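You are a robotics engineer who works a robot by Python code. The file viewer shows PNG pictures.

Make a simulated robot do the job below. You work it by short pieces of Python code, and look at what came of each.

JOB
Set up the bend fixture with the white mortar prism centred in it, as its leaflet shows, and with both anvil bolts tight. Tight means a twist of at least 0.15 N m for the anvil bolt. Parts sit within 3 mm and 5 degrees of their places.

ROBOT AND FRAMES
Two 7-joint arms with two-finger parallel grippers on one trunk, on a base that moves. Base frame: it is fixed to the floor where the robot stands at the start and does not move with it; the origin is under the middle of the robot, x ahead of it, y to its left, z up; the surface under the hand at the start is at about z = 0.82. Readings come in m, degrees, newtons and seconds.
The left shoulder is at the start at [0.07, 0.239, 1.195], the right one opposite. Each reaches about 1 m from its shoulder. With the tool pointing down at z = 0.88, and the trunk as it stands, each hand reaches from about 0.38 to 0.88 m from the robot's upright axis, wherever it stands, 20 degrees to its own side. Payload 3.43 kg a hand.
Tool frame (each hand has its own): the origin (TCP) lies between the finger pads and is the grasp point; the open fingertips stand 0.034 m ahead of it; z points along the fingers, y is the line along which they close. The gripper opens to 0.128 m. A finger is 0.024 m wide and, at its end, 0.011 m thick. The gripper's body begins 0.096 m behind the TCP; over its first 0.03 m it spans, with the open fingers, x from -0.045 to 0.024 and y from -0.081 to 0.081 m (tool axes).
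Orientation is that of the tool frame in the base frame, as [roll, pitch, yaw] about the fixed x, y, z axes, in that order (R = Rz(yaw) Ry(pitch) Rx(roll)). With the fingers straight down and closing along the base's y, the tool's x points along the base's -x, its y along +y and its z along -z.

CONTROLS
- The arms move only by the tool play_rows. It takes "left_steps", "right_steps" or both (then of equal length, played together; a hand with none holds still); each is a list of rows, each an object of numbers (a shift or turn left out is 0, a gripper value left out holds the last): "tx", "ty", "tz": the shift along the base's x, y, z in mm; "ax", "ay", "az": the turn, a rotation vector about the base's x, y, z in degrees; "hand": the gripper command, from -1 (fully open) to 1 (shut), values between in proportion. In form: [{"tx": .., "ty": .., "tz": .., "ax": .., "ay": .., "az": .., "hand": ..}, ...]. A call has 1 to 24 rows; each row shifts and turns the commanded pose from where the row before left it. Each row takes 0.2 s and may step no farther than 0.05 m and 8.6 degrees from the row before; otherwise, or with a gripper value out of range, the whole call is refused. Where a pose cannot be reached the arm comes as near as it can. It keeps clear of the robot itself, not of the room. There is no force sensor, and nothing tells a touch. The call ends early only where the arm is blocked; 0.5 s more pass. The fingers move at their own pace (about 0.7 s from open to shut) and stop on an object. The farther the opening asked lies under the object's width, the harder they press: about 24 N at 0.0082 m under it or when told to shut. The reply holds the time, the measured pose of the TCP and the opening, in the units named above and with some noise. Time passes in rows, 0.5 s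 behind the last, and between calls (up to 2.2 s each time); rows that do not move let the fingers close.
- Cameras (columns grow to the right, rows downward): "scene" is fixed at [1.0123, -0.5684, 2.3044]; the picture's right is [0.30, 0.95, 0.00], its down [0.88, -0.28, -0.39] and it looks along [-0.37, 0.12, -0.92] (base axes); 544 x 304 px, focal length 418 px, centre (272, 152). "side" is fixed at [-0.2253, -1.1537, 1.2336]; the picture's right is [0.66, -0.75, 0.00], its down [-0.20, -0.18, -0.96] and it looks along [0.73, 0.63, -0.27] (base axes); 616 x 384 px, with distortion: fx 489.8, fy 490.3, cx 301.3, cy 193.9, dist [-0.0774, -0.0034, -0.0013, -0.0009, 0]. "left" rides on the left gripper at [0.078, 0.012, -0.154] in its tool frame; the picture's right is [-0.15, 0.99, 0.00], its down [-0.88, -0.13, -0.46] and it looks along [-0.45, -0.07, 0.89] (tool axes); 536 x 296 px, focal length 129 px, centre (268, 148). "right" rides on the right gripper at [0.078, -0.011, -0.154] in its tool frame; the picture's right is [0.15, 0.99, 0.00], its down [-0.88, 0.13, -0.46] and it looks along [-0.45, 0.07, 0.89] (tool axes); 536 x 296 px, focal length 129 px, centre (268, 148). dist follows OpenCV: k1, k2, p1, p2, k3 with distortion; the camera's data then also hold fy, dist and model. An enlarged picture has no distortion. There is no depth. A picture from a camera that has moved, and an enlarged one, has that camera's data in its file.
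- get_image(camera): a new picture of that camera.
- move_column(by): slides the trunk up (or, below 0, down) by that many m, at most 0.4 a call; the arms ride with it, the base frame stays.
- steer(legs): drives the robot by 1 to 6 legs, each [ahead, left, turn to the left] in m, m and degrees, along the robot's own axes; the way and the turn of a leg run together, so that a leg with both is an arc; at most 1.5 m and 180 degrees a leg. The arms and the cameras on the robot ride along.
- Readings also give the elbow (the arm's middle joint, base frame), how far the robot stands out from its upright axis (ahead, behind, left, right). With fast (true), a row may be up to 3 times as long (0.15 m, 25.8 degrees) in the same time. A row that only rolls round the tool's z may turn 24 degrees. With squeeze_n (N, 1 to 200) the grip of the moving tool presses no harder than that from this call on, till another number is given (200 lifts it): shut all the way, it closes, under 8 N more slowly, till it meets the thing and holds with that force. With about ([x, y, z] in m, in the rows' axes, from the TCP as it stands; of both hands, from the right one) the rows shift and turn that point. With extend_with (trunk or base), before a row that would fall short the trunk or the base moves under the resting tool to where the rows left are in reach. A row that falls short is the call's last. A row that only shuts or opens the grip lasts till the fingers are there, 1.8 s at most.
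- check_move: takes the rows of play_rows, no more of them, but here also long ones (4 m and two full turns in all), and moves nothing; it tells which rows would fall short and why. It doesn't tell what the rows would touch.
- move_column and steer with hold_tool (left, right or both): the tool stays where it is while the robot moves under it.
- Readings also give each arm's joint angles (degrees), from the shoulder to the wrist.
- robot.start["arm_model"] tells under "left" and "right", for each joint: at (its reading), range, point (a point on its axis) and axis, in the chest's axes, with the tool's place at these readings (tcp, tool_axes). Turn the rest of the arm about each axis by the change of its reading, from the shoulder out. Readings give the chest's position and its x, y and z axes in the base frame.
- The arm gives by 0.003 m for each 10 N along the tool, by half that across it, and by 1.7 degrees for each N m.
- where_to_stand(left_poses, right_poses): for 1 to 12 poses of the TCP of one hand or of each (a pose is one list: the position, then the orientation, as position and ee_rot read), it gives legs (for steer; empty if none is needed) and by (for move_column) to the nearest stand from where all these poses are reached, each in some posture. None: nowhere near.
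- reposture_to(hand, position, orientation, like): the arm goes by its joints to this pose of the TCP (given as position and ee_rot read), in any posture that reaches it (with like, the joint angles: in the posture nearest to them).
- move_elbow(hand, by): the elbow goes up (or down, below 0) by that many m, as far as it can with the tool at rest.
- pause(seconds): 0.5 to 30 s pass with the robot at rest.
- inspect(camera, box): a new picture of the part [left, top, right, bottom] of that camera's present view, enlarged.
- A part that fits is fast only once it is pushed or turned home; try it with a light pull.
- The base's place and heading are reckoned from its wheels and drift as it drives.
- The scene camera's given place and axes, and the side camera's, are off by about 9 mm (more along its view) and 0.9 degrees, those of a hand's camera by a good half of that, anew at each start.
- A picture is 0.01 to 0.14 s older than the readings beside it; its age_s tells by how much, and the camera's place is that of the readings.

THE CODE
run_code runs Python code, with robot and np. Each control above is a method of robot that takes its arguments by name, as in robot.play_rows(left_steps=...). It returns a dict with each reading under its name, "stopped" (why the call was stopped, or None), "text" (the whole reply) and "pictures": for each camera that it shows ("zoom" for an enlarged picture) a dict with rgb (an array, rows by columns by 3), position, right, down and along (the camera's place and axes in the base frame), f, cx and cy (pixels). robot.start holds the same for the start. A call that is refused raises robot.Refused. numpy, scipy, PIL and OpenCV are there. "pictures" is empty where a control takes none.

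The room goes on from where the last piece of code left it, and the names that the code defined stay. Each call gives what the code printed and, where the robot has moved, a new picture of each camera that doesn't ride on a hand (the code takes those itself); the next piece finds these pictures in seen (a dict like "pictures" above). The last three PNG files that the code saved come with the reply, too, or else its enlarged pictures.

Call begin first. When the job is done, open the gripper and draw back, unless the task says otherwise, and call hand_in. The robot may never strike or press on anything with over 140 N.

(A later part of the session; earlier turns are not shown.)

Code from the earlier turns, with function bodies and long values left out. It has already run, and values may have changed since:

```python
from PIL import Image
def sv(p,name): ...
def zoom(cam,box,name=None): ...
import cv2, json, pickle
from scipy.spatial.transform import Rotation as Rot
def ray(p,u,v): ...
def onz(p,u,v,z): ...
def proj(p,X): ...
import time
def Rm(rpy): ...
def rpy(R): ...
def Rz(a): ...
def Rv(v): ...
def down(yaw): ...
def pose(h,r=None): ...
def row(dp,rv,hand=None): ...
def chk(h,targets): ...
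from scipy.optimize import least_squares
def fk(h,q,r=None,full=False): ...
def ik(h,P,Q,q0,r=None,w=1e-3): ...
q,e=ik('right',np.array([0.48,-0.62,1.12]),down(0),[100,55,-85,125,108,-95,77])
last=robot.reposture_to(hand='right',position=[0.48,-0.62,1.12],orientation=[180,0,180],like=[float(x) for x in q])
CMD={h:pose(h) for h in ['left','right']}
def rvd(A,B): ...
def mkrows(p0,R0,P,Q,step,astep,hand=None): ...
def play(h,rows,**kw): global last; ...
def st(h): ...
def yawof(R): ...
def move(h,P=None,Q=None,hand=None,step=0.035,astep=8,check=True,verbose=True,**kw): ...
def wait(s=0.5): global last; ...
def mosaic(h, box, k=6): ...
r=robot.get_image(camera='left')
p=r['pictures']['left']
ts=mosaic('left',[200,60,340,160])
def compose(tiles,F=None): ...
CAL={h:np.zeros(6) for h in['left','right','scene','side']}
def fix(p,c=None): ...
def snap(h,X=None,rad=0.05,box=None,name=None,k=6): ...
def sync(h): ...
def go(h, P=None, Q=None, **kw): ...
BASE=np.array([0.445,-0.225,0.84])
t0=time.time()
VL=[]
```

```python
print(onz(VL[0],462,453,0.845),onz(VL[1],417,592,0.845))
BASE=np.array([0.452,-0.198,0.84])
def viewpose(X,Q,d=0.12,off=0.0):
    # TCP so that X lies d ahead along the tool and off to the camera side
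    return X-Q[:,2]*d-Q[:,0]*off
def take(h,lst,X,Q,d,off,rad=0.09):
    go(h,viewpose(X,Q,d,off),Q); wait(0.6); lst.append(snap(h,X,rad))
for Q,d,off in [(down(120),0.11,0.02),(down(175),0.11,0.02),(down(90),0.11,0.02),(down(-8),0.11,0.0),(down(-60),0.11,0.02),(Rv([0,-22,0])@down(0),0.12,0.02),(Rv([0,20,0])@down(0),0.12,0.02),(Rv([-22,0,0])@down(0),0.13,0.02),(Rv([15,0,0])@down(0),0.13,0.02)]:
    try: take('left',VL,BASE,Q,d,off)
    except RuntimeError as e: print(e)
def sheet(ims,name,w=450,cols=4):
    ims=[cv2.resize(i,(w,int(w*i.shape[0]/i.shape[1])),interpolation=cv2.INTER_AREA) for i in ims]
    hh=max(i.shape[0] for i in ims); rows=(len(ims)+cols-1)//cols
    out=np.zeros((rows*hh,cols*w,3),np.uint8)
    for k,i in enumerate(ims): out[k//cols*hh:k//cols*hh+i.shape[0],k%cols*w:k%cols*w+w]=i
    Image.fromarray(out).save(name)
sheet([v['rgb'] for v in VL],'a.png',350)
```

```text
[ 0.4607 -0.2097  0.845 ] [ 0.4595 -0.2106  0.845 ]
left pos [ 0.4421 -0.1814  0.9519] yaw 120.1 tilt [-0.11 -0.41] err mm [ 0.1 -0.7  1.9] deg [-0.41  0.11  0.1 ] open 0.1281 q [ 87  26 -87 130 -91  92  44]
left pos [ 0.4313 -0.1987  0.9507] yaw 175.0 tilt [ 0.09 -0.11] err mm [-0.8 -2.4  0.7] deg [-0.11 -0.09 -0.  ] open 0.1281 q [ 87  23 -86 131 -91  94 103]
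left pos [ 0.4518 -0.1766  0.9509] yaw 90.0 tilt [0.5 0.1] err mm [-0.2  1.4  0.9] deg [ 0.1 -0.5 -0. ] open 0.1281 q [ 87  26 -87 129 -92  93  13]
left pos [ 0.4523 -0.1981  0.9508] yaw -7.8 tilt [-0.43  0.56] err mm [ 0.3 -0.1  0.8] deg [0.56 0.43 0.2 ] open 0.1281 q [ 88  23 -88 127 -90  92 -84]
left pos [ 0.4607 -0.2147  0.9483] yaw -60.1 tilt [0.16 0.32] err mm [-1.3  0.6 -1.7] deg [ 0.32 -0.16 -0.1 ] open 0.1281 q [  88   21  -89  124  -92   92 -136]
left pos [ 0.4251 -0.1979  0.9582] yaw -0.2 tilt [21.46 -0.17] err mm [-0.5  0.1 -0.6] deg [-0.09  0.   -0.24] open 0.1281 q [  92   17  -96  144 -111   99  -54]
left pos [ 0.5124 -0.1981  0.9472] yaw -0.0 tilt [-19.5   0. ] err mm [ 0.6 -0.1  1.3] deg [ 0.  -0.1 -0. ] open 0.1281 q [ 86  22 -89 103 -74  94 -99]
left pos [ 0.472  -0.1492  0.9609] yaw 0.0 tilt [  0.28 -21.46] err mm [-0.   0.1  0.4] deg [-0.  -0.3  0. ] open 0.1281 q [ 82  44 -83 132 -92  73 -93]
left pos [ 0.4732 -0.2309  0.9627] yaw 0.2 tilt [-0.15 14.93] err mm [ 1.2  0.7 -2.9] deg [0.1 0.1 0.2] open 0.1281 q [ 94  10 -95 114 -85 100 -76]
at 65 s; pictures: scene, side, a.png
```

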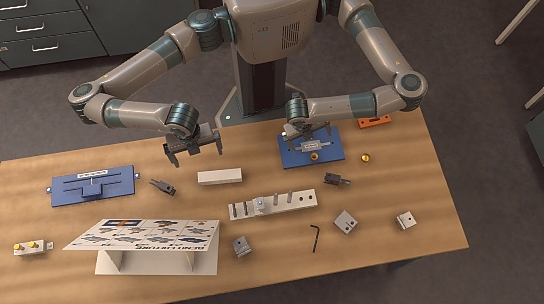

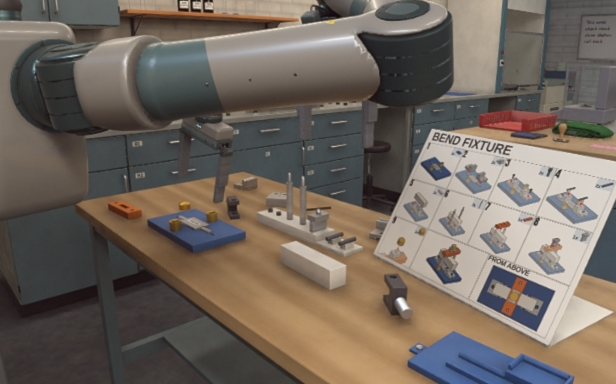

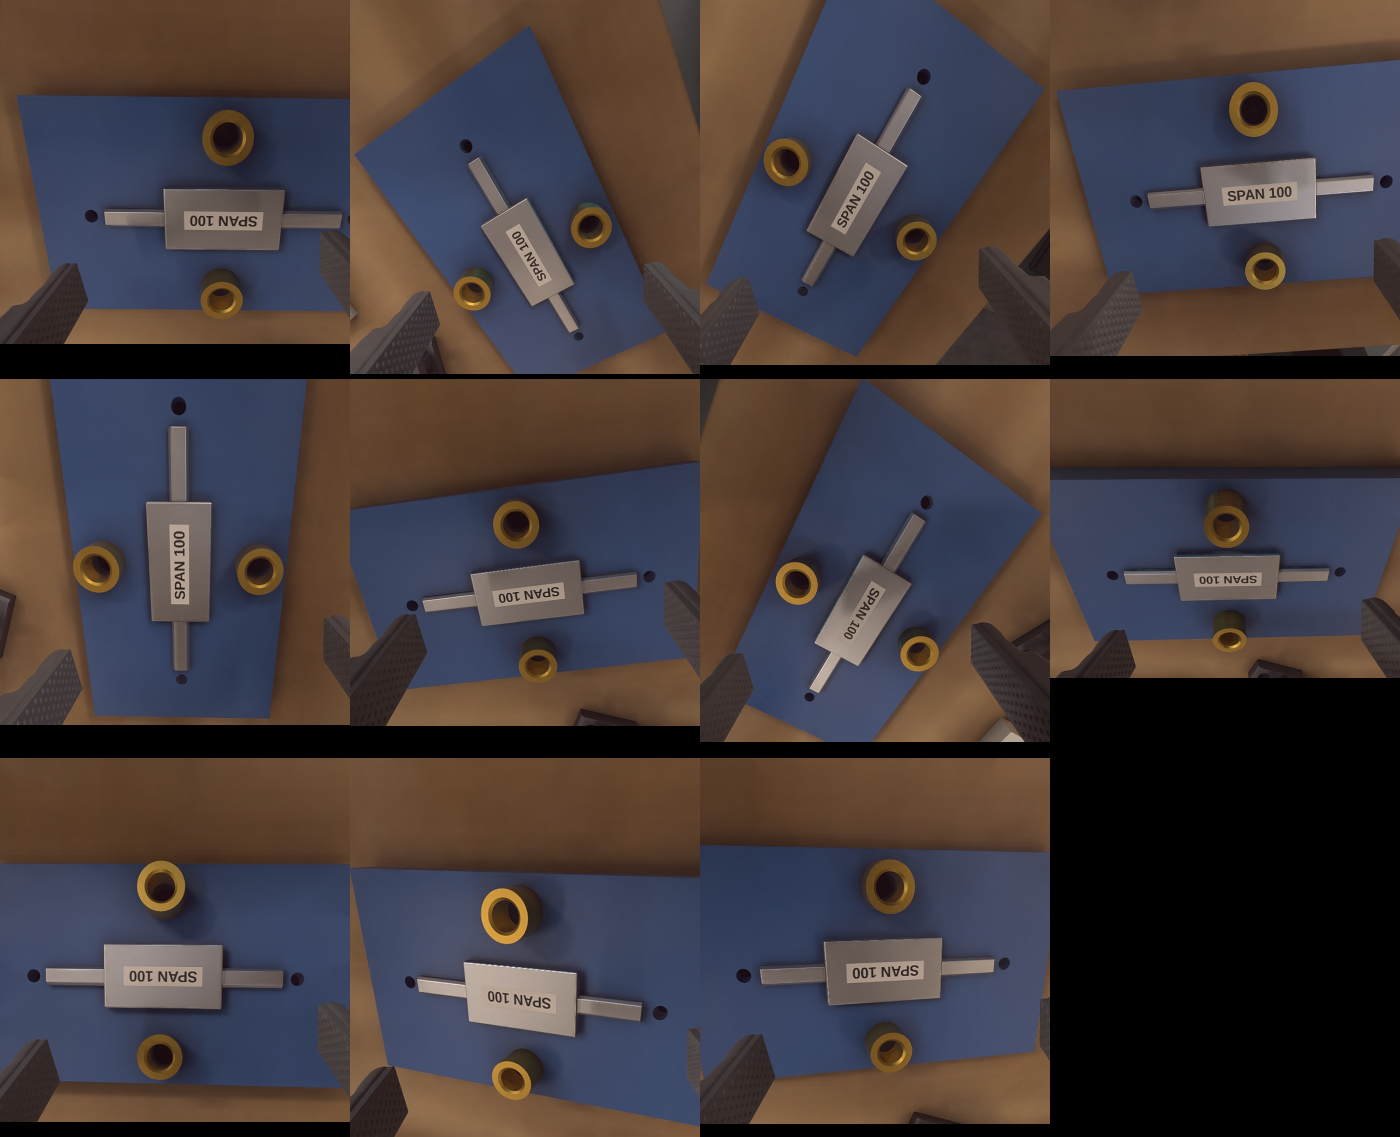

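```python
from scipy import ndimage as ndi
def tri(obs):
    A=np.zeros((3,3));b=np.zeros(3)
    for p,u,v in obs:
        o,d=ray(p,u,v); M=np.eye(3)-np.outer(d,d); A+=M;b+=M@o
    X=np.linalg.solve(A,b)
    return X,[np.round(proj(p,X)-[u,v],1) for p,u,v in obs]
def samp(p,X):
    uv=proj(p,X.reshape(-1,3)); 
    im=p['rgb'].astype(np.float32)
    out=np.stack([ndi.map_coordinates(im[...,c],[uv[:,1],uv[:,0]],order=1,cval=np.nan) for c in range(3)],-1)
    return out.reshape(X.shape[:-1]+(3,))
def rect(p,C,half,res=0.0002,yaw=0,e1=None,e2=None):
    # top view: picture right = +y, down = +x (turned by yaw)
    hx,hy=(half,half) if np.isscalar(half) else half
    if e1 is None: e1=Rz(yaw)@[0,1,0]; e2=Rz(yaw)@[1,0,0]
    a=np.arange(-round(hx/res),round(hx/res)+1)*res; b=np.arange(-round(hy/res),round(hy/res)+1)*res
    X=np.array(C)+a[None,:,None]*e1+b[:,None,None]*e2
    uv=proj(p,X.reshape(-1,3)).reshape(len(b),len(a),2).astype(np.float32)
    return cv2.remap(p['rgb'],uv[...,0],uv[...,1],cv2.INTER_CUBIC)
def circ(p,C,r,search=0.004,band=0.0008,arc=None,fixr=False,e1=np.array([1.,0,0]),e2=np.array([0,1.,0])):
    C=np.array(C,float); th=np.linspace(0,2*np.pi,90,endpoint=False) if arc is None else np.radians(np.linspace(arc[0],arc[1],60))
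    U=np.cos(th)[:,None]*e1+np.sin(th)[:,None]*e2
    if search>0:
        g=np.arange(-search,search+1e-9,0.00025); G=(g[:,None,None]*e1+g[None,:,None]*e2).reshape(-1,3)
        a=samp(p,C+G[:,None]+U[None,::2]*(r-0.0004)); b=samp(p,C+G[:,None]+U[None,::2]*(r+0.0004))
        sc=np.nan_to_num(np.sqrt(np.linalg.norm(a-b,axis=-1))).mean(1); C=C+G[np.argmax(sc)]
    for it in range(2):
        s=np.arange(-band,band+1e-9,0.00005)
        I=samp(p,C+U[:,None]*(r+s)[None,:,None]); ok=~np.isnan(I).any((1,2)); I=np.nan_to_num(I)
        D=np.linalg.norm(ndi.gaussian_filter1d(I,3,axis=1,order=1,mode='nearest'),axis=-1)
        k=D.argmax(1); w=D.max(1); ok&=(k>0)&(k<len(s)-1)
        if ok.sum()<15: return None
        pts=(U*(r+s[k])[:,None])[ok]; q=np.stack([pts@e1,pts@e2],1)*1000
        f=lambda x:np.linalg.norm(q-x[:2],axis=1)-(r*1000 if fixr else x[2])
        x=least_squares(f,[0,0,r*1000],loss='cauchy',f_scale=0.08).x
        C=C+(x[0]*e1+x[1]*e2)/1000
        if not fixr: r=x[2]/1000
    return C,r,np.mean(np.abs(f(x))<0.15)*ok.mean()
a,b=VL[0],VL[1]
F0={}
for n,o in dict(h1=[(a,188,446),(b,272,343)],b1=[(a,470,285),(b,566,534)],b2=[(a,457,621),(b,286,689)],lab=[(a,462,456),(b,419,600)],c1=[(a,35,197),(b,422,61)]).items():
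    X,e=tri(o); F0[n]=X; print(n,X,e)
F0['h2']=onz(b,536,789,F0['h1'][2]); print(F0['h2'])
sheet([rect(v,F0['lab'],(0.09,0.06),0.0004) for v in VL],'a.png',450,3)
```

```text
h1 [ 0.4445 -0.2911  0.8528] [array([0.6, 0.8]), array([ 0.4, -1. ])]
b1 [ 0.4103 -0.2029  0.873 ] [array([0.6, 1.1]), array([ 0.5, -0.9])]
b2 [ 0.5043 -0.2179  0.8736] [array([0.3, 0.4]), array([ 0.2, -0.4])]
lab [ 0.4588 -0.21    0.8544] [array([-0.1, -0.1]), array([-0.1,  0.1])]
c1 [ 0.3742 -0.3116  0.8542] [array([0.3, 0.4]), array([ 0.2, -0.5])]
[ 0.4703 -0.13    0.8528]
at 65 s; pictures: a.png
```

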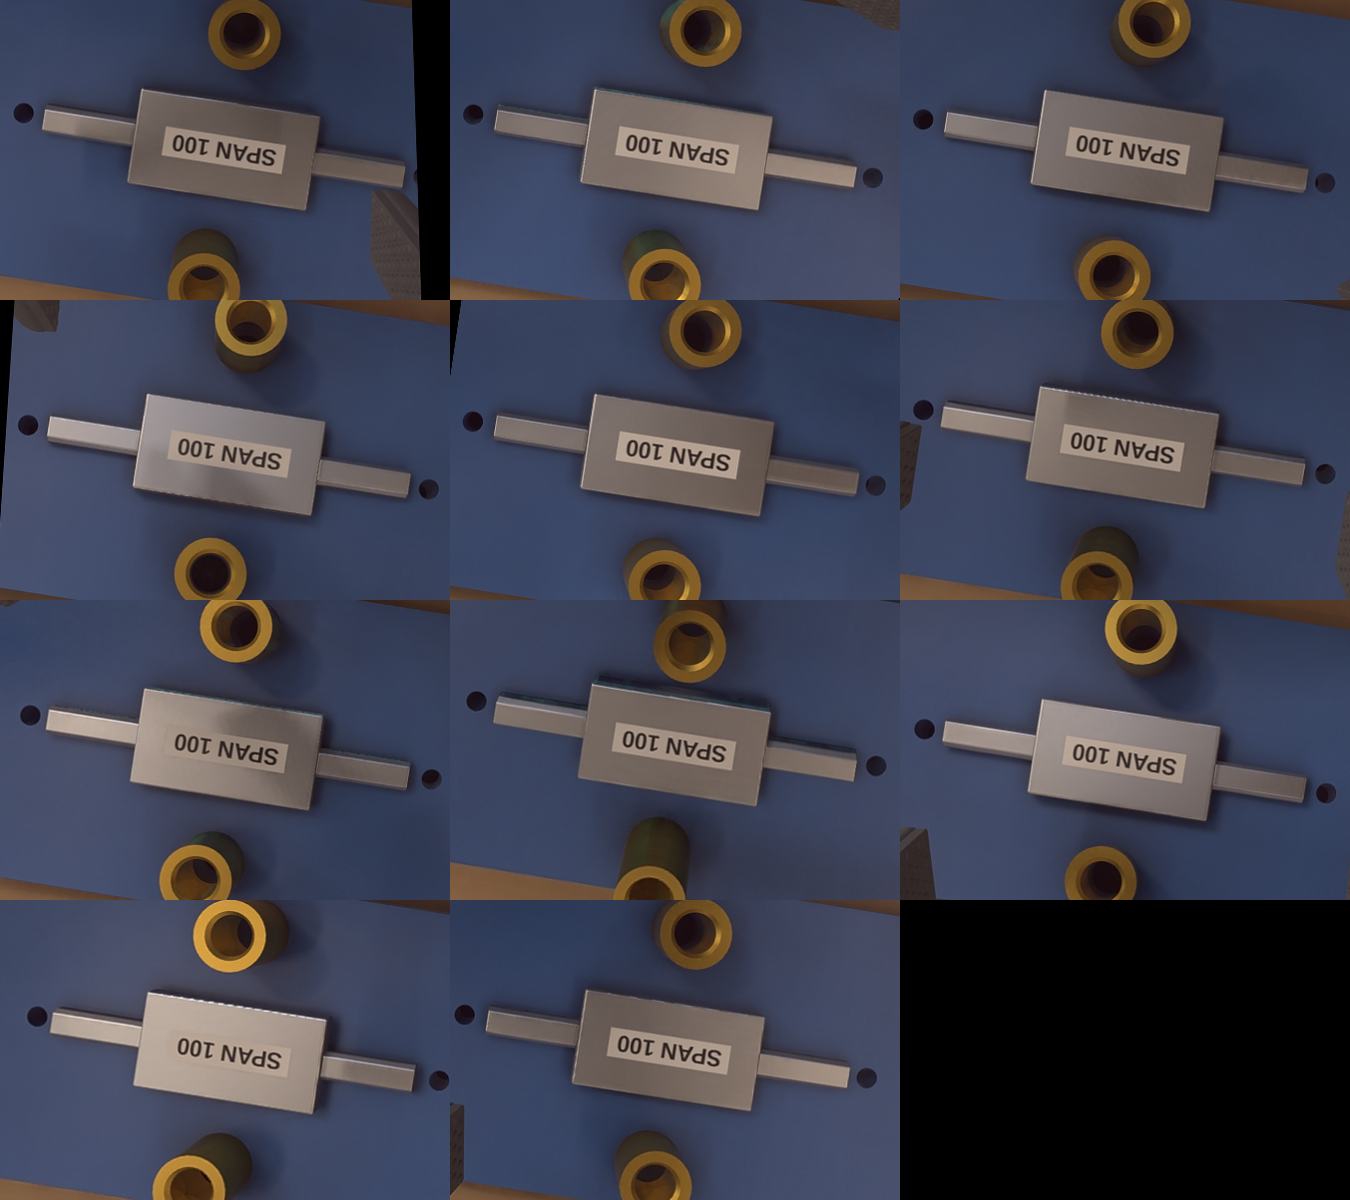

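```python
RAD=dict(h1=0.004,h2=0.004,b1=0.014,b2=0.014)
def gray(i): return cv2.cvtColor(i,cv2.COLOR_RGB2GRAY).astype(np.float32)
YB=-9.0
TPL=gray(rect(VL[1],F0['lab'],(0.0225,0.0055),0.0002,YB))
def label(p,C,yaw=None,s=0.012):
    yaw=YB if yaw is None else yaw
    I=gray(rect(p,C,(0.0225+s,0.0055+s),0.0002,yaw)); m=cv2.matchTemplate(I,TPL,cv2.TM_CCOEFF_NORMED)
    j,i=np.unravel_index(m.argmax(),m.shape)
    if not(0<i<m.shape[1]-1 and 0<j<m.shape[0]-1): return None
    di=0.5*(m[j,i-1]-m[j,i+1])/(m[j,i-1]-2*m[j,i]+m[j,i+1]); dj=0.5*(m[j-1,i]-m[j+1,i])/(m[j-1,i]-2*m[j,i]+m[j+1,i])
    return C+Rz(yaw)@np.array([(j+dj)*0.0002-s,(i+di)*0.0002-s,0]),m.max()
def basefeat(p,F,search=0.003,pr=False):
    o={}; L=label(p,F['lab']); d=np.zeros(3)
    if L is not None and L[1]>0.6: o['lab']=proj(p,L[0]); d=L[0]-F['lab']
    for n in RAD:
        c=circ(p,F[n]+d,RAD[n],search)
        if c is not None:
            if pr: print(n,np.round(c[1]*1000,2),np.round(c[2],2),end='; ')
            if c[2]>0.6: o[n]=proj(p,c[0])
    if pr: print(L and round(L[1],2))
    return o
OL=[basefeat(v,F0,0.004,True) for v in VL]
def ba(V,O,F,c0,sig_t=1.0,sig_r=0.2,fixF=False,pr=True):
    names=list(F); n=len(V)
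    def unpack(x): return x[:6],x[6:6+3*len(names)].reshape(-1,3)/1000,x[6+3*len(names):].reshape(n,6)
    def f(x):
        c,X,D=unpack(x); r=[]
        for v,o,d in zip(V,O,D):
            p=fix(v,c); tp=v['tool'][0]; R=Rv(d[3:])
            p['position']=tp+R@(p['position']-tp)+d[:3]/1000
            for k in('right','down','along'): p[k]=R@p[k]
            for k,uv in o.items(): r+=list((proj(p,X[names.index(k)])-uv)/0.4)
            r+=list(d[:3]/sig_t)+list(d[3:]/sig_r)
        r+=list(c[:3]/4)+list(c[3:]/0.5)
        if fixF: r+=list((X-np.array([F[k] for k in names])).ravel()*1000/fixF)
        return np.array(r)
    x0=np.r_[c0,np.array([F[k] for k in names]).ravel()*1000,np.zeros(6*n)]
    s=least_squares(f,x0,loss='soft_l1',f_scale=2)
    c,X,D=unpack(s.x)
    if pr:
        cov=np.linalg.inv(s.jac.T@s.jac); print('cal',c,'+-',np.sqrt(np.diag(cov))[:6]); print('rms',np.sqrt(np.mean(s.fun**2))); print(np.round(D,2))
    return c,{k:X[i] for i,k in enumerate(names)},D
c,F1,D=ba(VL,OL,F0,np.zeros(6)); print(F1)
```

```text
h1 4.04 1.0; h2 4.02 0.22; b1 13.35 0.98; b2 13.32 1.0; 0.97
h1 4.06 1.0; h2 4.08 1.0; b1 13.34 0.97; b2 13.29 1.0; 1.0
h1 4.07 1.0; h2 4.07 0.97; b1 13.4 1.0; b2 13.38 1.0; 0.98
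h1 4.07 1.0; h2 4.04 1.0; b1 13.38 1.0; b2 13.35 1.0; 0.98
h1 4.08 1.0; h2 4.08 0.91; b1 13.45 1.0; b2 13.41 1.0; 0.98
h1 4.07 1.0; h2 4.06 1.0; b1 13.42 1.0; b2 13.37 1.0; 0.97
h1 4.05 1.0; h2 4.08 1.0; b1 13.42 1.0; b2 13.38 1.0; 0.97
h1 4.01 0.98; h2 4.07 1.0; b1 13.34 1.0; b2 13.33 0.98; 0.97
h1 4.06 1.0; h2 4.04 1.0; b1 13.41 1.0; b2 14.04 0.36; 0.98
h1 4.06 0.99; h2 4.07 1.0; b1 13.44 1.0; b2 13.42 0.99; 0.97
h1 4.05 1.0; h2 4.07 0.99; b1 14.03 0.3; b2 13.34 0.98; 0.98
Traceback (most recent call last):
  File "code16", line 43, in <module>
    c,F1,D=ba(VL,OL,F0,np.zeros(6)); print(F1)
           ~~^^^^^^^^^^^^^^^^^^^^^^
  File "code16", line 41, in ba
    cov=np.linalg.inv(s.jac.T@s.jac); print('cal',c,'+-',np.sqrt(np.diag(cov))[:6]); print('rms',np.sqrt(np.mean(s.fun**2))); print(np.round(D,2))
numpy.linalg.LinAlgError: Singular matrix
at 65 s; pictures: none, as the robot has not moved
```

```python
F0.pop('c1'); RAD.update(b1=0.0134,b2=0.0134)
OL=[basefeat(v,F0,0.004) for v in VL]
c,F1,D=ba(VL,OL,F0,np.zeros(6)); print(F1)
print(np.linalg.norm(F1['h1']-F1['h2']),np.linalg.norm(F1['b1']-F1['b2']))
```

```text
cal [ 0.8459 -2.568  -0.5086 -0.2095  0.1398 -0.4174] +- [0.6218 1.1193 3.242  0.1264 0.1658 0.279 ]
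rms 0.2807400821670998
[[ 0.6  -0.4  -0.01 -0.02 -0.01 -0.02]
 [ 1.19 -1.14  0.66  0.03 -0.06  0.01]
 [ 0.95  0.23 -0.1   0.01 -0.04 -0.07]
 [-1.   -0.18  0.55  0.    0.05  0.04]
 [-0.62 -0.19 -0.69 -0.    0.03  0.02]
 [ 0.85  0.6  -0.18  0.08 -0.06  0.03]
 [-0.06 -0.3  -0.11 -0.04  0.01  0.02]
 [-0.43  0.37 -0.16 -0.08  0.01 -0.  ]
 [-0.92  0.08  0.26  0.06  0.04  0.02]
 [-0.56  0.43 -0.39 -0.03  0.08 -0.06]
 [ 0.11  0.38  0.18  0.04 -0.02 -0.02]]
{'h1': array([ 0.4467, -0.2943,  0.841 ]), 'b1': array([ 0.4102, -0.202 ,  0.8631]), 'b2': array([ 0.5088, -0.2169,  0.8631]), 'lab': array([ 0.4597, -0.2104,  0.8484]), 'h2': array([ 0.4723, -0.1247,  0.8411])}
0.17153088920903217 0.09971364156546648
at 65 s; pictures: none, as the robot has not moved
```

```python
CAL['left']=c.copy()
def hv(o): return float(np.clip(1-2*o/0.128,-1,1))
def grip(h,o=None,n=1,**kw):
    play(h,[dict(hand=1.0 if o is None else hv(o))]*n,**kw); print(h,'opening',last[h+'_opening'])
move('left',[0.42,-0.205,0.95],down(-9))
FL=[]
for o in [0.128,0.08,0.03]:
    grip('left',o); wait(0.5)
    FL.append(snap('left',box=[268-o*430-22,115,268+o*430+22,175]))
for i,n in enumerate('abc'):
    Image.fromarray(cv2.resize(np.clip(FL[i]['rgb']*1.8,0,255).astype(np.uint8),None,fx=2,fy=2,interpolation=cv2.INTER_CUBIC)).save(n+'.png'); print(FL[i]['rgb'].shape)
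```

```text
left pos [ 0.4239 -0.2045  0.9498] yaw -9.3 tilt [ 0.18 -0.13] err mm [ 3.9  0.5 -0.2] deg [-0.13 -0.18 -0.3 ] open 0.1281 q [ 89  22 -91 131 -92  90 -80]
left opening 0.1281
left opening 0.0795
left opening 0.0296
(360, 924, 3)
(360, 676, 3)
(360, 536, 3)
at 69 s; pictures: scene, side, a.png, b.png, c.png
```

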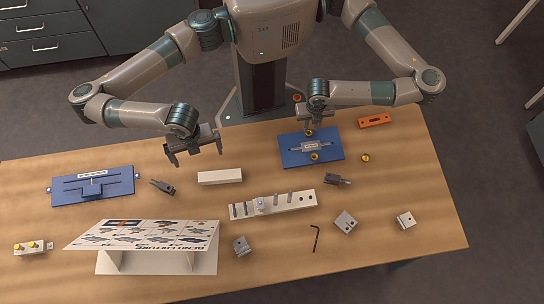

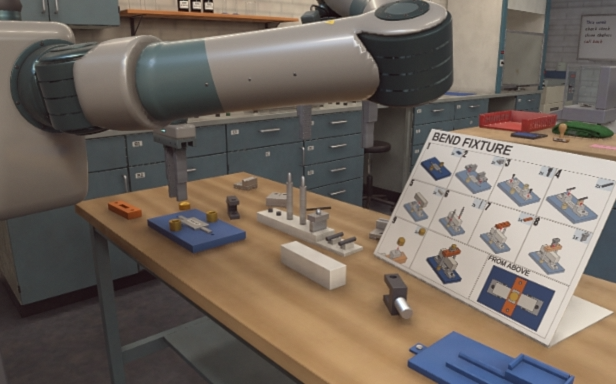

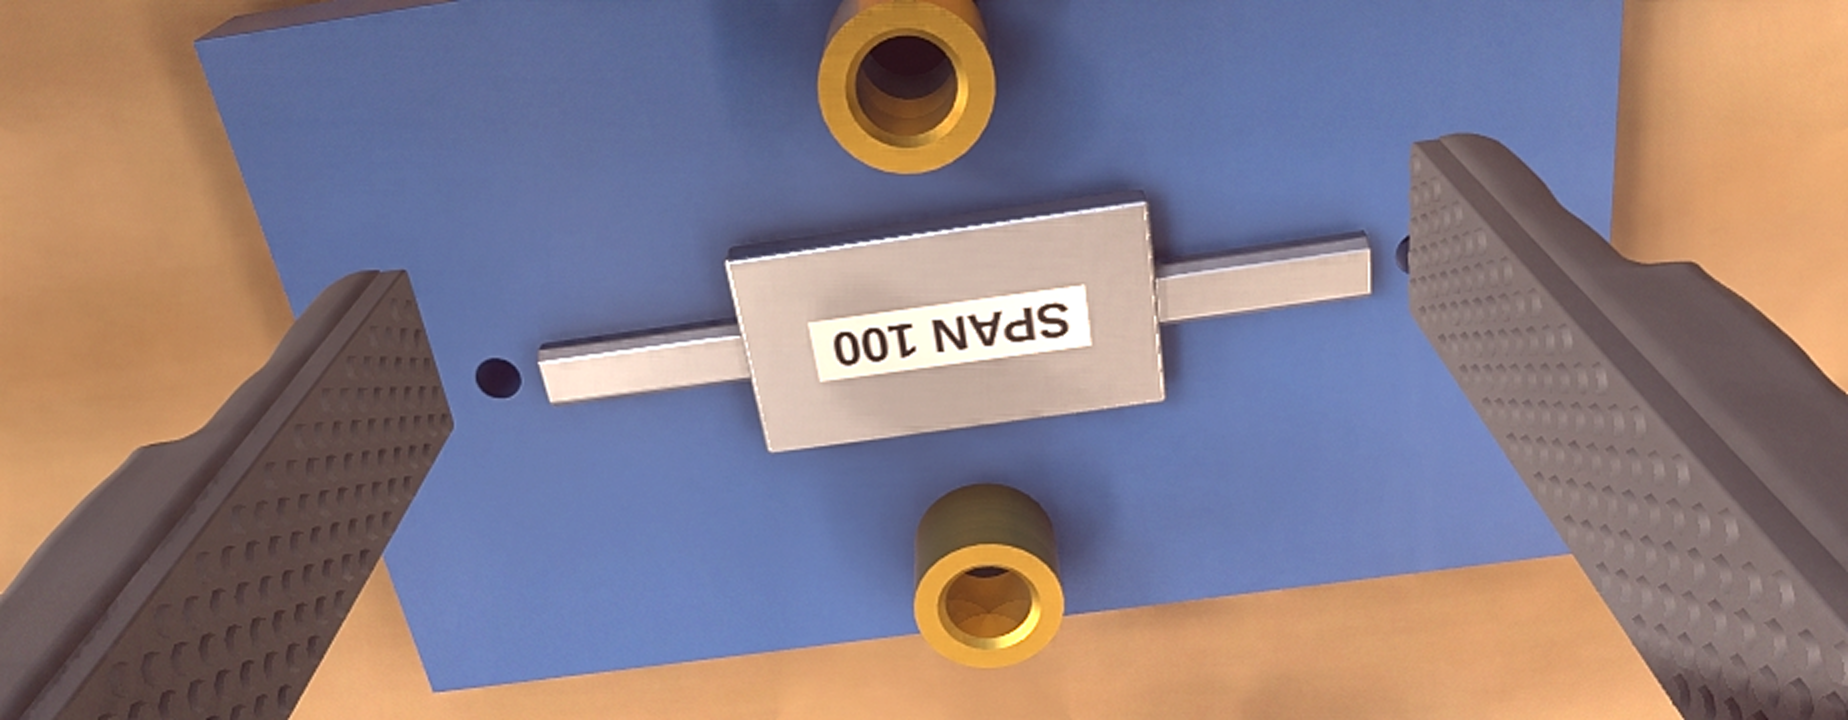

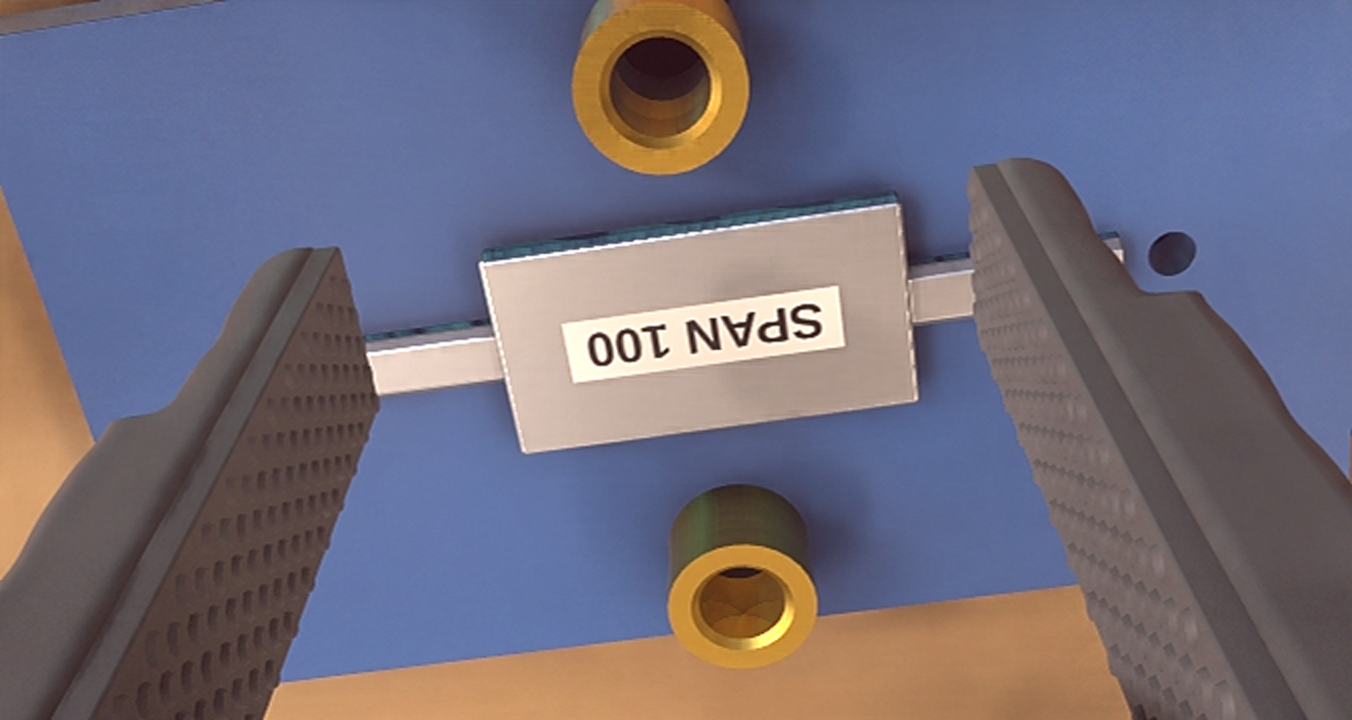

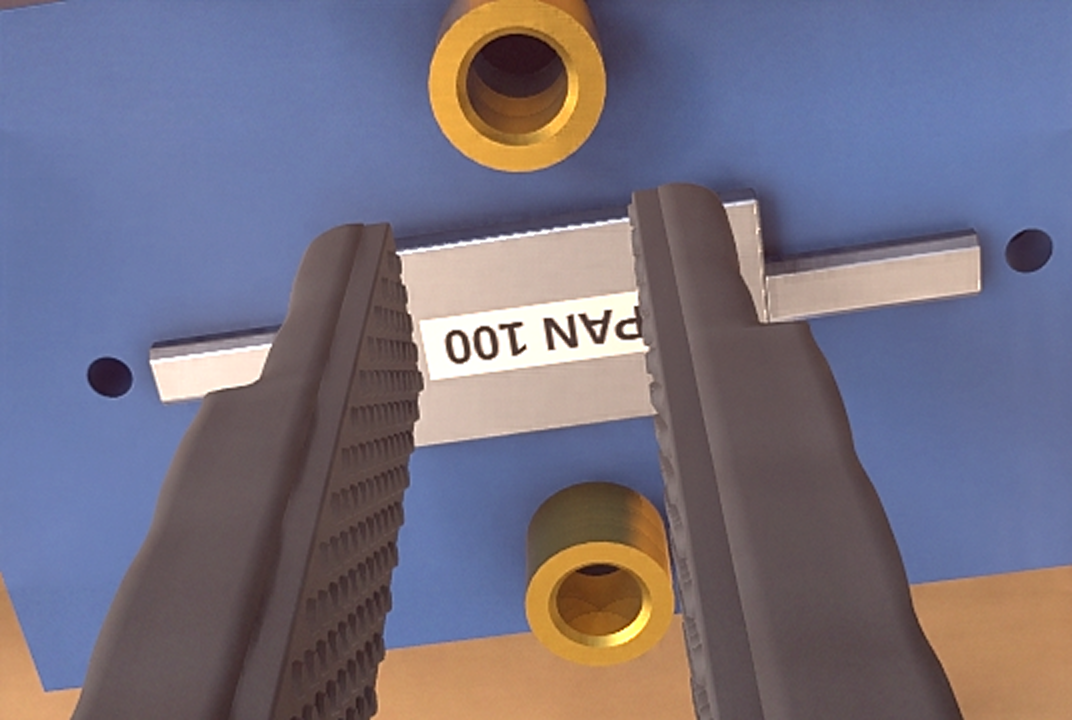

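```python
def mount(V):
    Ts=[];Rs=[]
    for v in V:
        p,R=v['tool']; Ts.append(R.T@(v['raw']['position']-p)); Rs.append(R.T@np.array([v['raw'][k] for k in('right','down','along')]).T)
    return np.mean(Ts,0),Rot.from_matrix(Rs).mean().as_matrix(),np.std(Ts,0)
MNT={}
MNT['left']=mount(VL+FL)[:2]; print(mount(VL+FL))
def toolcam(p,c=None):
    # the picture with its camera expressed in the tool frame
    t,R=MNT[p['cam']]; q=dict(p); q['raw']=dict(position=t,right=R[:,0],down=R[:,1],along=R[:,2]); return fix(q,c)
FOL=[(0,'n',-1,406,270),(0,'n',1,1411,144),(0,'f',-1,454,424),(0,'f',1,1409,297),(1,'n',-1,339,247),(1,'n',1,972,168),(1,'f',-1,380,402),(2,'n',-1,388,223),(2,'n',1,633,192)]
def fingfit(FV,FO,c):
    def f(x):
        r=[]
        for i,k,s,u,v in FO:
            X=np.array([x[0] if k=='n' else x[1],x[2]+s*(FV[i]['open']*500+x[4]),x[3] if k=='n' else x[5]])/1000
            r+=list(proj(toolcam(FV[i],c),X)-[u/2-.25,v/2-.25])
        return r
    s=least_squares(f,[12,-12,0,34,0,34]); print('xn,xf,y0,zn,e,zf',s.x,np.round(s.fun,1))
fingfit(FL,FOL,CAL['left']); fingfit(FL,FOL,np.zeros(6))
```

```text
(array([ 0.0781,  0.0117, -0.1537]), array([[-0.1464, -0.8807, -0.4506],
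       [ 0.9892, -0.1304, -0.0666],
       [-0.0001, -0.4554,  0.8903]]), array([0.001 , 0.0013, 0.0009]))
xn,xf,y0,zn,e,zf [ 11.6395 -10.8659  -0.1816  35.0461   1.1273  35.446 ] [ 0.2  1.5  0.3 -1.9  0.3 -1.3  0.5  2.3  0.2  1.1 -1.2 -1.1 -0.5 -1.1  0.1  0.6  0.3 -0.1]
xn,xf,y0,zn,e,zf [  9.9486 -12.3789  -1.6732  34.7607   1.1607  35.0554] [ 0.4  3.5 -0.2 -3.8  0.8  0.1  0.9  0.   0.2  2.3 -1.6 -2.2 -0.2 -0.3 -0.2  1.2  0.1 -0.5]
at 69 s; pictures: none, as the robot has not moved
```

```python
def toolfrom(p):
    t,R=MNT[p['cam']]; Rc=np.array([p['raw'][k] for k in('right','down','along')]).T; Q=Rc@R.T
    return np.array(p['raw']['position'])-Q@t,Q
for i,v in enumerate(VL+FL):
    P,Q=toolfrom(v); print(np.round((v['tool'][0]-P)*1000,1),np.round(rvd(v['tool'][1],Q),2), np.round(D[i],2) if i<len(D) else P)
for i in range(4):
    wait(0.5); p=robot.get_image(camera='left')['pictures']['left']; print(last['left_position'],last['left_ee_rot'],p['position'],p['along'],last['left_joint angles'])
for i in range(6):
    play('left',[dict(tx=0)]); p=robot.get_image(camera='left')['pictures']['left']; print(last['left_position'],last['left_ee_rot'],p['position'],p['along'],last['left_joint angles'],last['chest position'])
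```

```text
[ 0.9 -0.4  0.6] [-0.01  0.04  0.1 ] [ 0.6  -0.4  -0.01 -0.02 -0.01 -0.02]
[ 2.1 -1.8  0. ] [ 0.06 -0.05  0.  ] [ 1.19 -1.14  0.66  0.03 -0.06  0.01]
[ 2.5 -0.5  0.2] [-0.06 -0.02 -0.09] [ 0.95  0.23 -0.1   0.01 -0.04 -0.07]
[0.2 0.1 1.1] [-0.02  0.14  0.12] [-1.   -0.18  0.55  0.    0.05  0.04]
[ 0.6 -0.  -2.1] [-0.13 -0.05 -0.11] [-0.62 -0.19 -0.69 -0.    0.03  0.02]
[0.5 1.4 0.2] [ 0.19 -0.18 -0.1 ] [ 0.85  0.6  -0.18  0.08 -0.06  0.03]
[ 0.7  1.6 -1. ] [-0.06  0.08 -0.09] [-0.06 -0.3  -0.11 -0.04  0.01  0.02]
[-1.   0.6  0.5] [-0.05  0.02  0.04] [-0.43  0.37 -0.16 -0.08  0.01 -0.  ]
[-0.7 -0.   1.3] [-0.04  0.1   0.14] [-0.92  0.08  0.26  0.06  0.04  0.02]
[-0.6  2.  -1.2] [-0.01 -0.02 -0.09] [-0.56  0.43 -0.39 -0.03  0.08 -0.06]
[ 0.6  0.5 -1.2] [0.03 0.01 0.01] [ 0.11  0.38  0.18  0.04 -0.02 -0.02]
[ 1.5  0.5 -0.1] [ 0.01 -0.09  0.07] [ 0.4226 -0.2048  0.9497]
[ 1.4 -0.7  0.5] [-0.04  0.04  0.  ] [ 0.4225 -0.2039  0.9495]
[ 1.3 -0.7  0.4] [0.04 0.05 0.01] [ 0.4231 -0.2036  0.9498]
[0.4244, -0.2043, 0.9502] [179.9, -0.1, 170.8] [ 0.348  -0.1798  1.1035] [ 0.4337 -0.1365 -0.8907] [88.8, 21.6, -90.7, 131.2, -91.7, 89.9, -79.6]
[0.4243, -0.2043, 0.9502] [179.9, -0.1, 170.8] [ 0.348  -0.1798  1.1035] [ 0.4336 -0.1365 -0.8907] [88.8, 21.6, -90.7, 131.2, -91.7, 89.9, -79.6]
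[0.4244, -0.2043, 0.9502] [179.9, -0.1, 170.8] [ 0.348  -0.1798  1.1035] [ 0.4336 -0.1365 -0.8907] [88.8, 21.6, -90.7, 131.2, -91.7, 89.9, -79.6]
[0.4244, -0.2043, 0.9502] [179.9, -0.1, 170.8] [ 0.348  -0.1798  1.1035] [ 0.4336 -0.1365 -0.8907] [88.8, 21.6, -90.7, 131.2, -91.7, 89.9, -79.6]
[0.4244, -0.2043, 0.9502] [179.9, -0.1, 170.8] [ 0.348  -0.1798  1.1035] [ 0.4336 -0.1365 -0.8907] [88.8, 21.6, -90.7, 131.2, -91.7, 89.9, -79.6] [0.0252, -0.2436, 1.1974]
[0.4244, -0.2043, 0.9502] [179.9, -0.1, 170.8] [ 0.348  -0.1798  1.1035] [ 0.4336 -0.1365 -0.8907] [88.8, 21.6, -90.7, 131.2, -91.7, 89.9, -79.6] [0.0252, -0.2436, 1.1974]
[0.4244, -0.2043, 0.9502] [179.9, -0.1, 170.8] [ 0.348  -0.1798  1.1035] [ 0.4336 -0.1365 -0.8907] [88.8, 21.6, -90.7, 131.2, -91.7, 89.9, -79.6] [0.0252, -0.2436, 1.1974]
[0.4244, -0.2043, 0.9502] [179.9, -0.1, 170.8] [ 0.348  -0.1798  1.1035] [ 0.4336 -0.1365 -0.8907] [88.8, 21.6, -90.7, 131.2, -91.7, 89.9, -79.6] [0.0252, -0.2436, 1.1974]
[0.4244, -0.2043, 0.9502] [179.9, -0.1, 170.8] [ 0.348  -0.1798  1.1035] [ 0.4336 -0.1365 -0.8907] [88.8, 21.6, -90.7, 131.2, -91.7, 89.9, -79.6] [0.0252, -0.2436, 1.1974]
[0.4244, -0.2043, 0.9502] [179.9, -0.1, 170.8] [ 0.348  -0.1798  1.1035] [ 0.4336 -0.1365 -0.8907] [88.8, 21.6, -90.7, 131.2, -91.7, 89.9, -79.6] [0.0252, -0.2436, 1.1974]
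at 73 s; pictures: scene, side
```

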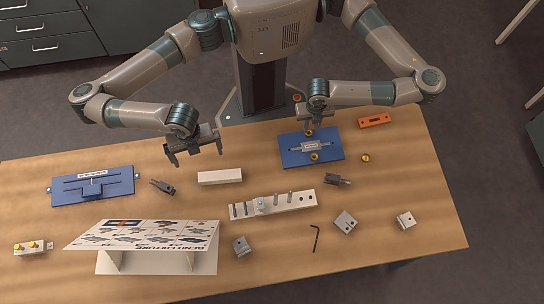

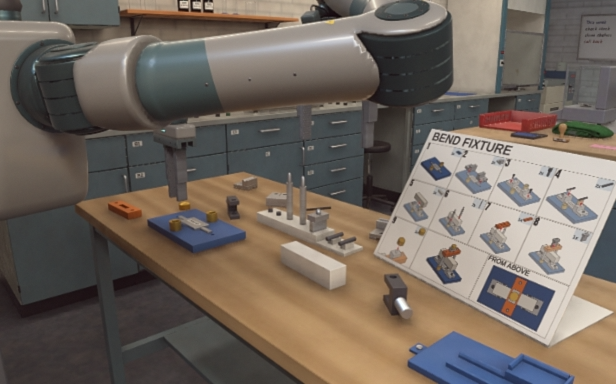

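```python
def basemodel(b):
    # b: x,y,z(mm) of plate-top centre, yaw, bushing height, label height
    C=np.array(b[:3])/1000; R=Rz(b[3])
    return dict(h1=C+R@[0,-.086,0],h2=C+R@[0,.086,0],b1=C+R@[-.05,0,b[4]/1000],b2=C+R@[.05,0,b[4]/1000],lab=C+R@np.array([b[6],b[7],b[5]])/1000)
def perturb(p,d,tp):
    p=dict(p); R=Rv(d[3:]); p['position']=tp+R@(p['position']-tp)+np.array(d[:3])/1000
    for k in('right','down','along'): p[k]=R@p[k]
    return p
def ba2(sets,b0):
    # sets: list of (hand,V,O,FV,FO)
    ns=[len(s[1]) for s in sets]
    def f(x):
        b=x[:8]; F=basemodel(b); xe=x[8:10]; r=[]; i=10
        for (h,V,O,FV,FO) in sets:
            c=x[i:i+6]; D=x[i+6:i+6+6*len(V)].reshape(-1,6); i+=6+6*len(V)
            for v,o,d in zip(V,O,D):
                p=perturb(fix(v,c),d,fix(v,c)['position'])
                for k,uv in o.items(): r+=list((proj(p,F[k])-uv)/0.4)
                r+=list(d[:3]/0.7)+list(d[3:]/0.08)
            for j,k,s,u,v in FO:
                X=np.array([xe[0] if k=='n' else -xe[0],s*(FV[j]['open']*500+xe[1]),34.2])/1000
                r+=list((proj(toolcam(FV[j],c),X)-[u/2-.25,v/2-.25])/2)
            r+=list(c[:3]/4)+list(c[3:]/0.5)
        return np.array(r)
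    x0=np.r_[b0,11.2,1.1]
    for s in sets: x0=np.r_[x0,CAL[s[0]],np.zeros(6*len(s[1]))]
    s=least_squares(f,x0,loss='soft_l1',f_scale=2); x=s.x; i=10; out={}
    print('base',x[:10],'rms',np.sqrt(np.mean(s.fun**2)))
    for (h,V,O,FV,FO) in sets:
        out[h]=x[i:i+6].copy(); print(h,out[h]); print(np.round(x[i+6:i+6+6*len(V)].reshape(-1,6),2)); i+=6+6*len(V)
    return x[:8],out
MNT['left']=(np.array([0.0781,0.0117,-0.1539]),MNT['left'][1])
B,o=ba2([('left',VL,OL,FL,FOL)],[459.5,-209.5,841,-8.6,22,7.3,0,0]); CAL.update(o)
def pnp(p,pr=False,O=None,srot=0.08):
    F=basemodel(B); o=O or basefeat(p,F,0.002)
    def f(d): 
        q=perturb(p,d,p['position']); return np.r_[np.concatenate([(proj(q,F[k])-uv)/0.4 for k,uv in o.items()]),d[:3]/1.5,d[3:]/srot]
    s=least_squares(f,np.zeros(6),loss='soft_l1',f_scale=2)
    if pr: print('pnp',list(o),np.round(s.x,2),'res',np.round(np.abs(s.fun[:-6]).max()*0.4,1))
    return perturb(p,s.x,p['position'])
def camR(p): return np.array([p[k] for k in('right','down','along')]).T
def tooltrue(p):
    t=toolcam(p); Q=camR(p)@camR(t).T; return p['position']-Q@t['position'],Q
RAD.update(h1=0.00425,h2=0.00425,b1=0.014,b2=0.014); BASE=np.array(B[:3])/1000
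grip('left',0.128)
for dp in [[0,0,0],[40,0,0],[1,0,0],[0,1,0],[0,0,-1],[-0.3,0,0],[0,-0.3,0],[0,0,-20],[0,0,20]]:
    play('left',[row(np.array(dp)/1000,[0,0,0])]); 
    p=pnp(snap('left',BASE,0.085)); P,Q=tooltrue(p)
    print(dp,'true-cmd',np.round((P-CMD['left'][0])*1000,2),np.round(rvd(Q,CMD['left'][1]),2),'read-true',np.round((pose('left')[0]-P)*1000,1))
```

```text
base [ 459.6355 -209.3631  841.7408   -8.4702   22.1139    7.4301    0.3371   -0.8601   11.3092    1.3022] rms 0.40672581004449043
left [ 0.7925 -2.0364 -1.834  -0.2373  0.2189 -0.5323]
[[ 0.5  -0.42 -0.14 -0.02 -0.02 -0.02]
 [ 1.16 -1.18  0.51 -0.02 -0.06 -0.  ]
 [ 1.02  0.17 -0.14  0.02 -0.04 -0.06]
 [-0.62  0.02  0.46  0.02  0.04  0.02]
 [-0.35 -0.2  -0.69 -0.01  0.02  0.01]
 [ 0.6   0.48 -0.2   0.05 -0.03  0.02]
 [-0.18 -0.12 -0.09 -0.    0.01  0.01]
 [-0.23  0.22 -0.13 -0.02  0.02  0.02]
 [-1.08  0.08  0.39  0.02  0.06  0.01]
 [-0.66  0.23 -0.1  -0.    0.04 -0.04]
 [ 0.03  0.47  0.12  0.04 -0.   -0.  ]]
left opening 0.1279
[0, 0, 0] true-cmd [ 1.93  0.57 -1.19] [ 0.16 -0.11 -0.23] read-true [1.9 0.2 1. ]
[40, 0, 0] true-cmd [ 3.35  2.48 -0.82] [ 0.11  0.16 -0.19] read-true [ 0.5 -0.5  0.3]
[1, 0, 0] true-cmd [ 3.08  2.25 -0.82] [ 0.13  0.03 -0.19] read-true [ 1.6  0.5 -0.3]
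[0, 1, 0] true-cmd [ 2.3   0.95 -1.32] [ 0.18 -0.06 -0.2 ] read-true [-0.   1.8  0.3]
[0, 0, -1] true-cmd [ 1.49  0.59 -1.38] [ 0.06 -0.05 -0.23] read-true [0.6 0.  0.2]
[-0.3, 0, 0] true-cmd [ 1.57  0.72 -1.22] [ 0.07 -0.05 -0.22] read-true [ 0.6 -0.   0.1]
[0, -0.3, 0] true-cmd [ 1.73  1.05 -1.37] [ 0.08 -0.03 -0.21] read-true [ 0.7 -0.   0.1]
[0, 0, -20] true-cmd [ 2.28  1.31 -1.62] [ 0.11 -0.06 -0.2 ] read-true [ 1.  -0.4  0. ]
[0, 0, 20] true-cmd [ 2.73  0.12 -2.33] [ 0.1  -0.05 -0.19] read-true [-0.3  0.6  0. ]
at 79 s; pictures: scene, side, 310_zoom.png, 311_zoom.png, 312_zoom.png
```

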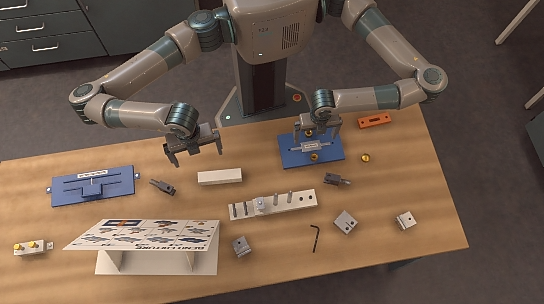

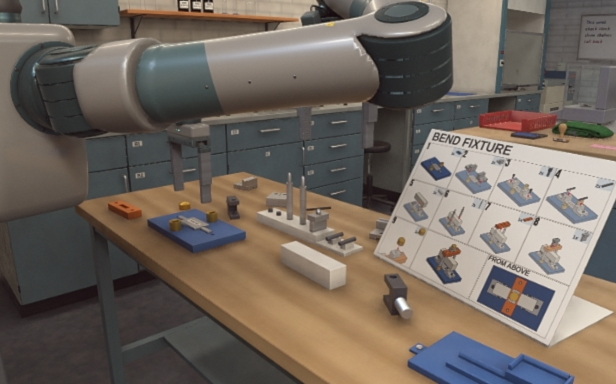

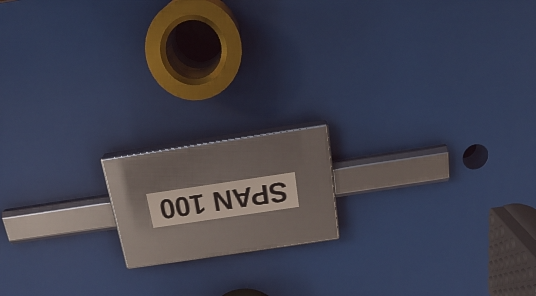

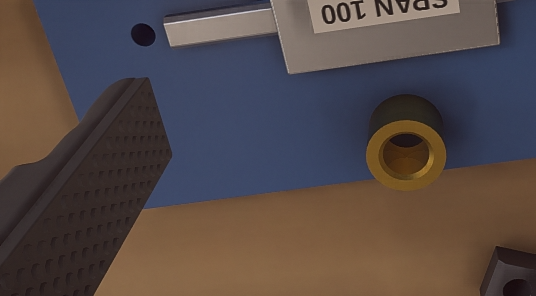

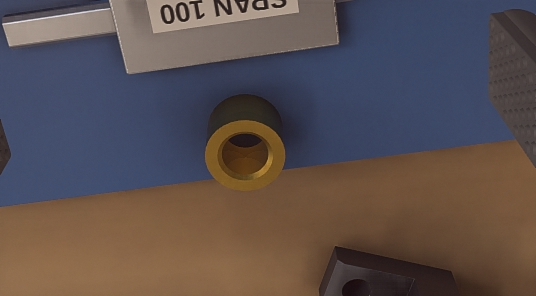

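```python
def rep(h,tag=''):
    p=pnp(snap(h,BASE,0.085)); P,Q=tooltrue(p)
    print(tag,'t',last['t'],'true-cmd',np.round((P-CMD[h][0])*1000,2),np.round(rvd(Q,CMD[h][1]),2),'read-true',np.round((pose(h)[0]-P)*1000,1),last['chest position']); return p
for dp in [[0,0,0],[0,20,0],[0,-1,0],[1,0,0],[0,0,-20]]:
    play('left',[row(np.array(dp)/1000,[0,0,0])]); rep('left',dp)
    for k in range(3): wait(0.5 if k==0 else 1); p=rep('left','   ')
sv(p,'a.png')
```

```text
[0, 0, 0] t 79.5 true-cmd [ 2.6   0.32 -2.2 ] [ 0.13 -0.04 -0.17] read-true [-0.4  0.5 -0. ] [0.0259, -0.2425, 1.1944]
    t 80.0 true-cmd [ 2.63  0.28 -2.5 ] [ 0.15 -0.02 -0.19] read-true [-0.4  0.5  0.1] [0.026, -0.2426, 1.1944]
    t 81.0 true-cmd [ 2.61  0.3  -2.49] [ 0.15 -0.02 -0.19] read-true [-0.4  0.5  0.1] [0.026, -0.2426, 1.1944]
    t 82.0 true-cmd [ 2.62  0.3  -2.49] [ 0.15 -0.02 -0.18] read-true [-0.4  0.5  0.1] [0.026, -0.2426, 1.1944]
[0, 20, 0] t 83.5 true-cmd [ 2.29  1.7  -1.94] [ 0.07  0.08 -0.23] read-true [-0.8 -0.8 -1.3] [0.026, -0.2427, 1.1992]
    t 84.0 true-cmd [ 2.22  1.89 -1.88] [ 0.07  0.08 -0.23] read-true [-0.8 -0.8 -1.2] [0.026, -0.2427, 1.1992]
    t 85.0 true-cmd [ 2.2   1.89 -1.81] [ 0.07  0.08 -0.23] read-true [-0.8 -0.8 -1.3] [0.026, -0.2427, 1.1992]
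    t 86.0 true-cmd [ 2.21  1.87 -1.82] [ 0.07  0.08 -0.23] read-true [-0.8 -0.9 -1.3] [0.026, -0.2427, 1.1992]
[0, -1, 0] t 86.8 true-cmd [ 1.23  1.34 -0.59] [ 0.12 -0.   -0.17] read-true [ 0.4  1.6 -0.3] [0.026, -0.2427, 1.1992]
    t 87.3 true-cmd [ 1.36  1.21 -0.71] [ 0.11  0.   -0.17] read-true [ 0.3  1.6 -0.3] [0.026, -0.2427, 1.1992]
    t 88.3 true-cmd [ 1.33  1.2  -0.72] [ 0.11  0.01 -0.18] read-true [ 0.3  1.6 -0.3] [0.026, -0.2427, 1.1992]
    t 89.3 true-cmd [ 1.34  1.23 -0.72] [ 0.11  0.01 -0.17] read-true [ 0.3  1.6 -0.3] [0.026, -0.2427, 1.1992]
[1, 0, 0] t 89.5 true-cmd [ 0.35  1.22 -0.72] [ 0.11  0.01 -0.17] read-true [ 0.2  1.6 -0.3] [0.026, -0.2427, 1.1992]
    t 90.0 true-cmd [ 0.35  1.23 -0.72] [ 0.11  0.01 -0.17] read-true [ 0.3  1.6 -0.3] [0.026, -0.2427, 1.1992]
    t 91.0 true-cmd [ 0.34  1.22 -0.7 ] [ 0.11  0.01 -0.17] read-true [ 0.3  1.6 -0.3] [0.026, -0.2427, 1.1992]
    t 92.0 true-cmd [ 0.35  1.22 -0.71] [ 0.11  0.01 -0.17] read-true [ 0.3  1.6 -0.3] [0.026, -0.2427, 1.1992]
[0, 0, -20] t 92.8 true-cmd [-0.44  0.57 -0.1 ] [ 0.12 -0.   -0.17] read-true [0.6 1.3 0.2] [0.026, -0.2426, 1.1992]
    t 93.3 true-cmd [-0.4   0.34 -0.36] [ 0.1  -0.02 -0.19] read-true [0.6 1.4 0.3] [0.026, -0.2427, 1.1992]
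    t 94.3 true-cmd [-0.38  0.37 -0.34] [ 0.1  -0.03 -0.18] read-true [0.6 1.3 0.3] [0.026, -0.2427, 1.1992]
    t 95.3 true-cmd [-0.4   0.36 -0.31] [ 0.1  -0.03 -0.18] read-true [0.6 1.3 0.3] [0.026, -0.2427, 1.1992]
at 95 s; pictures: scene, side, a.png
```

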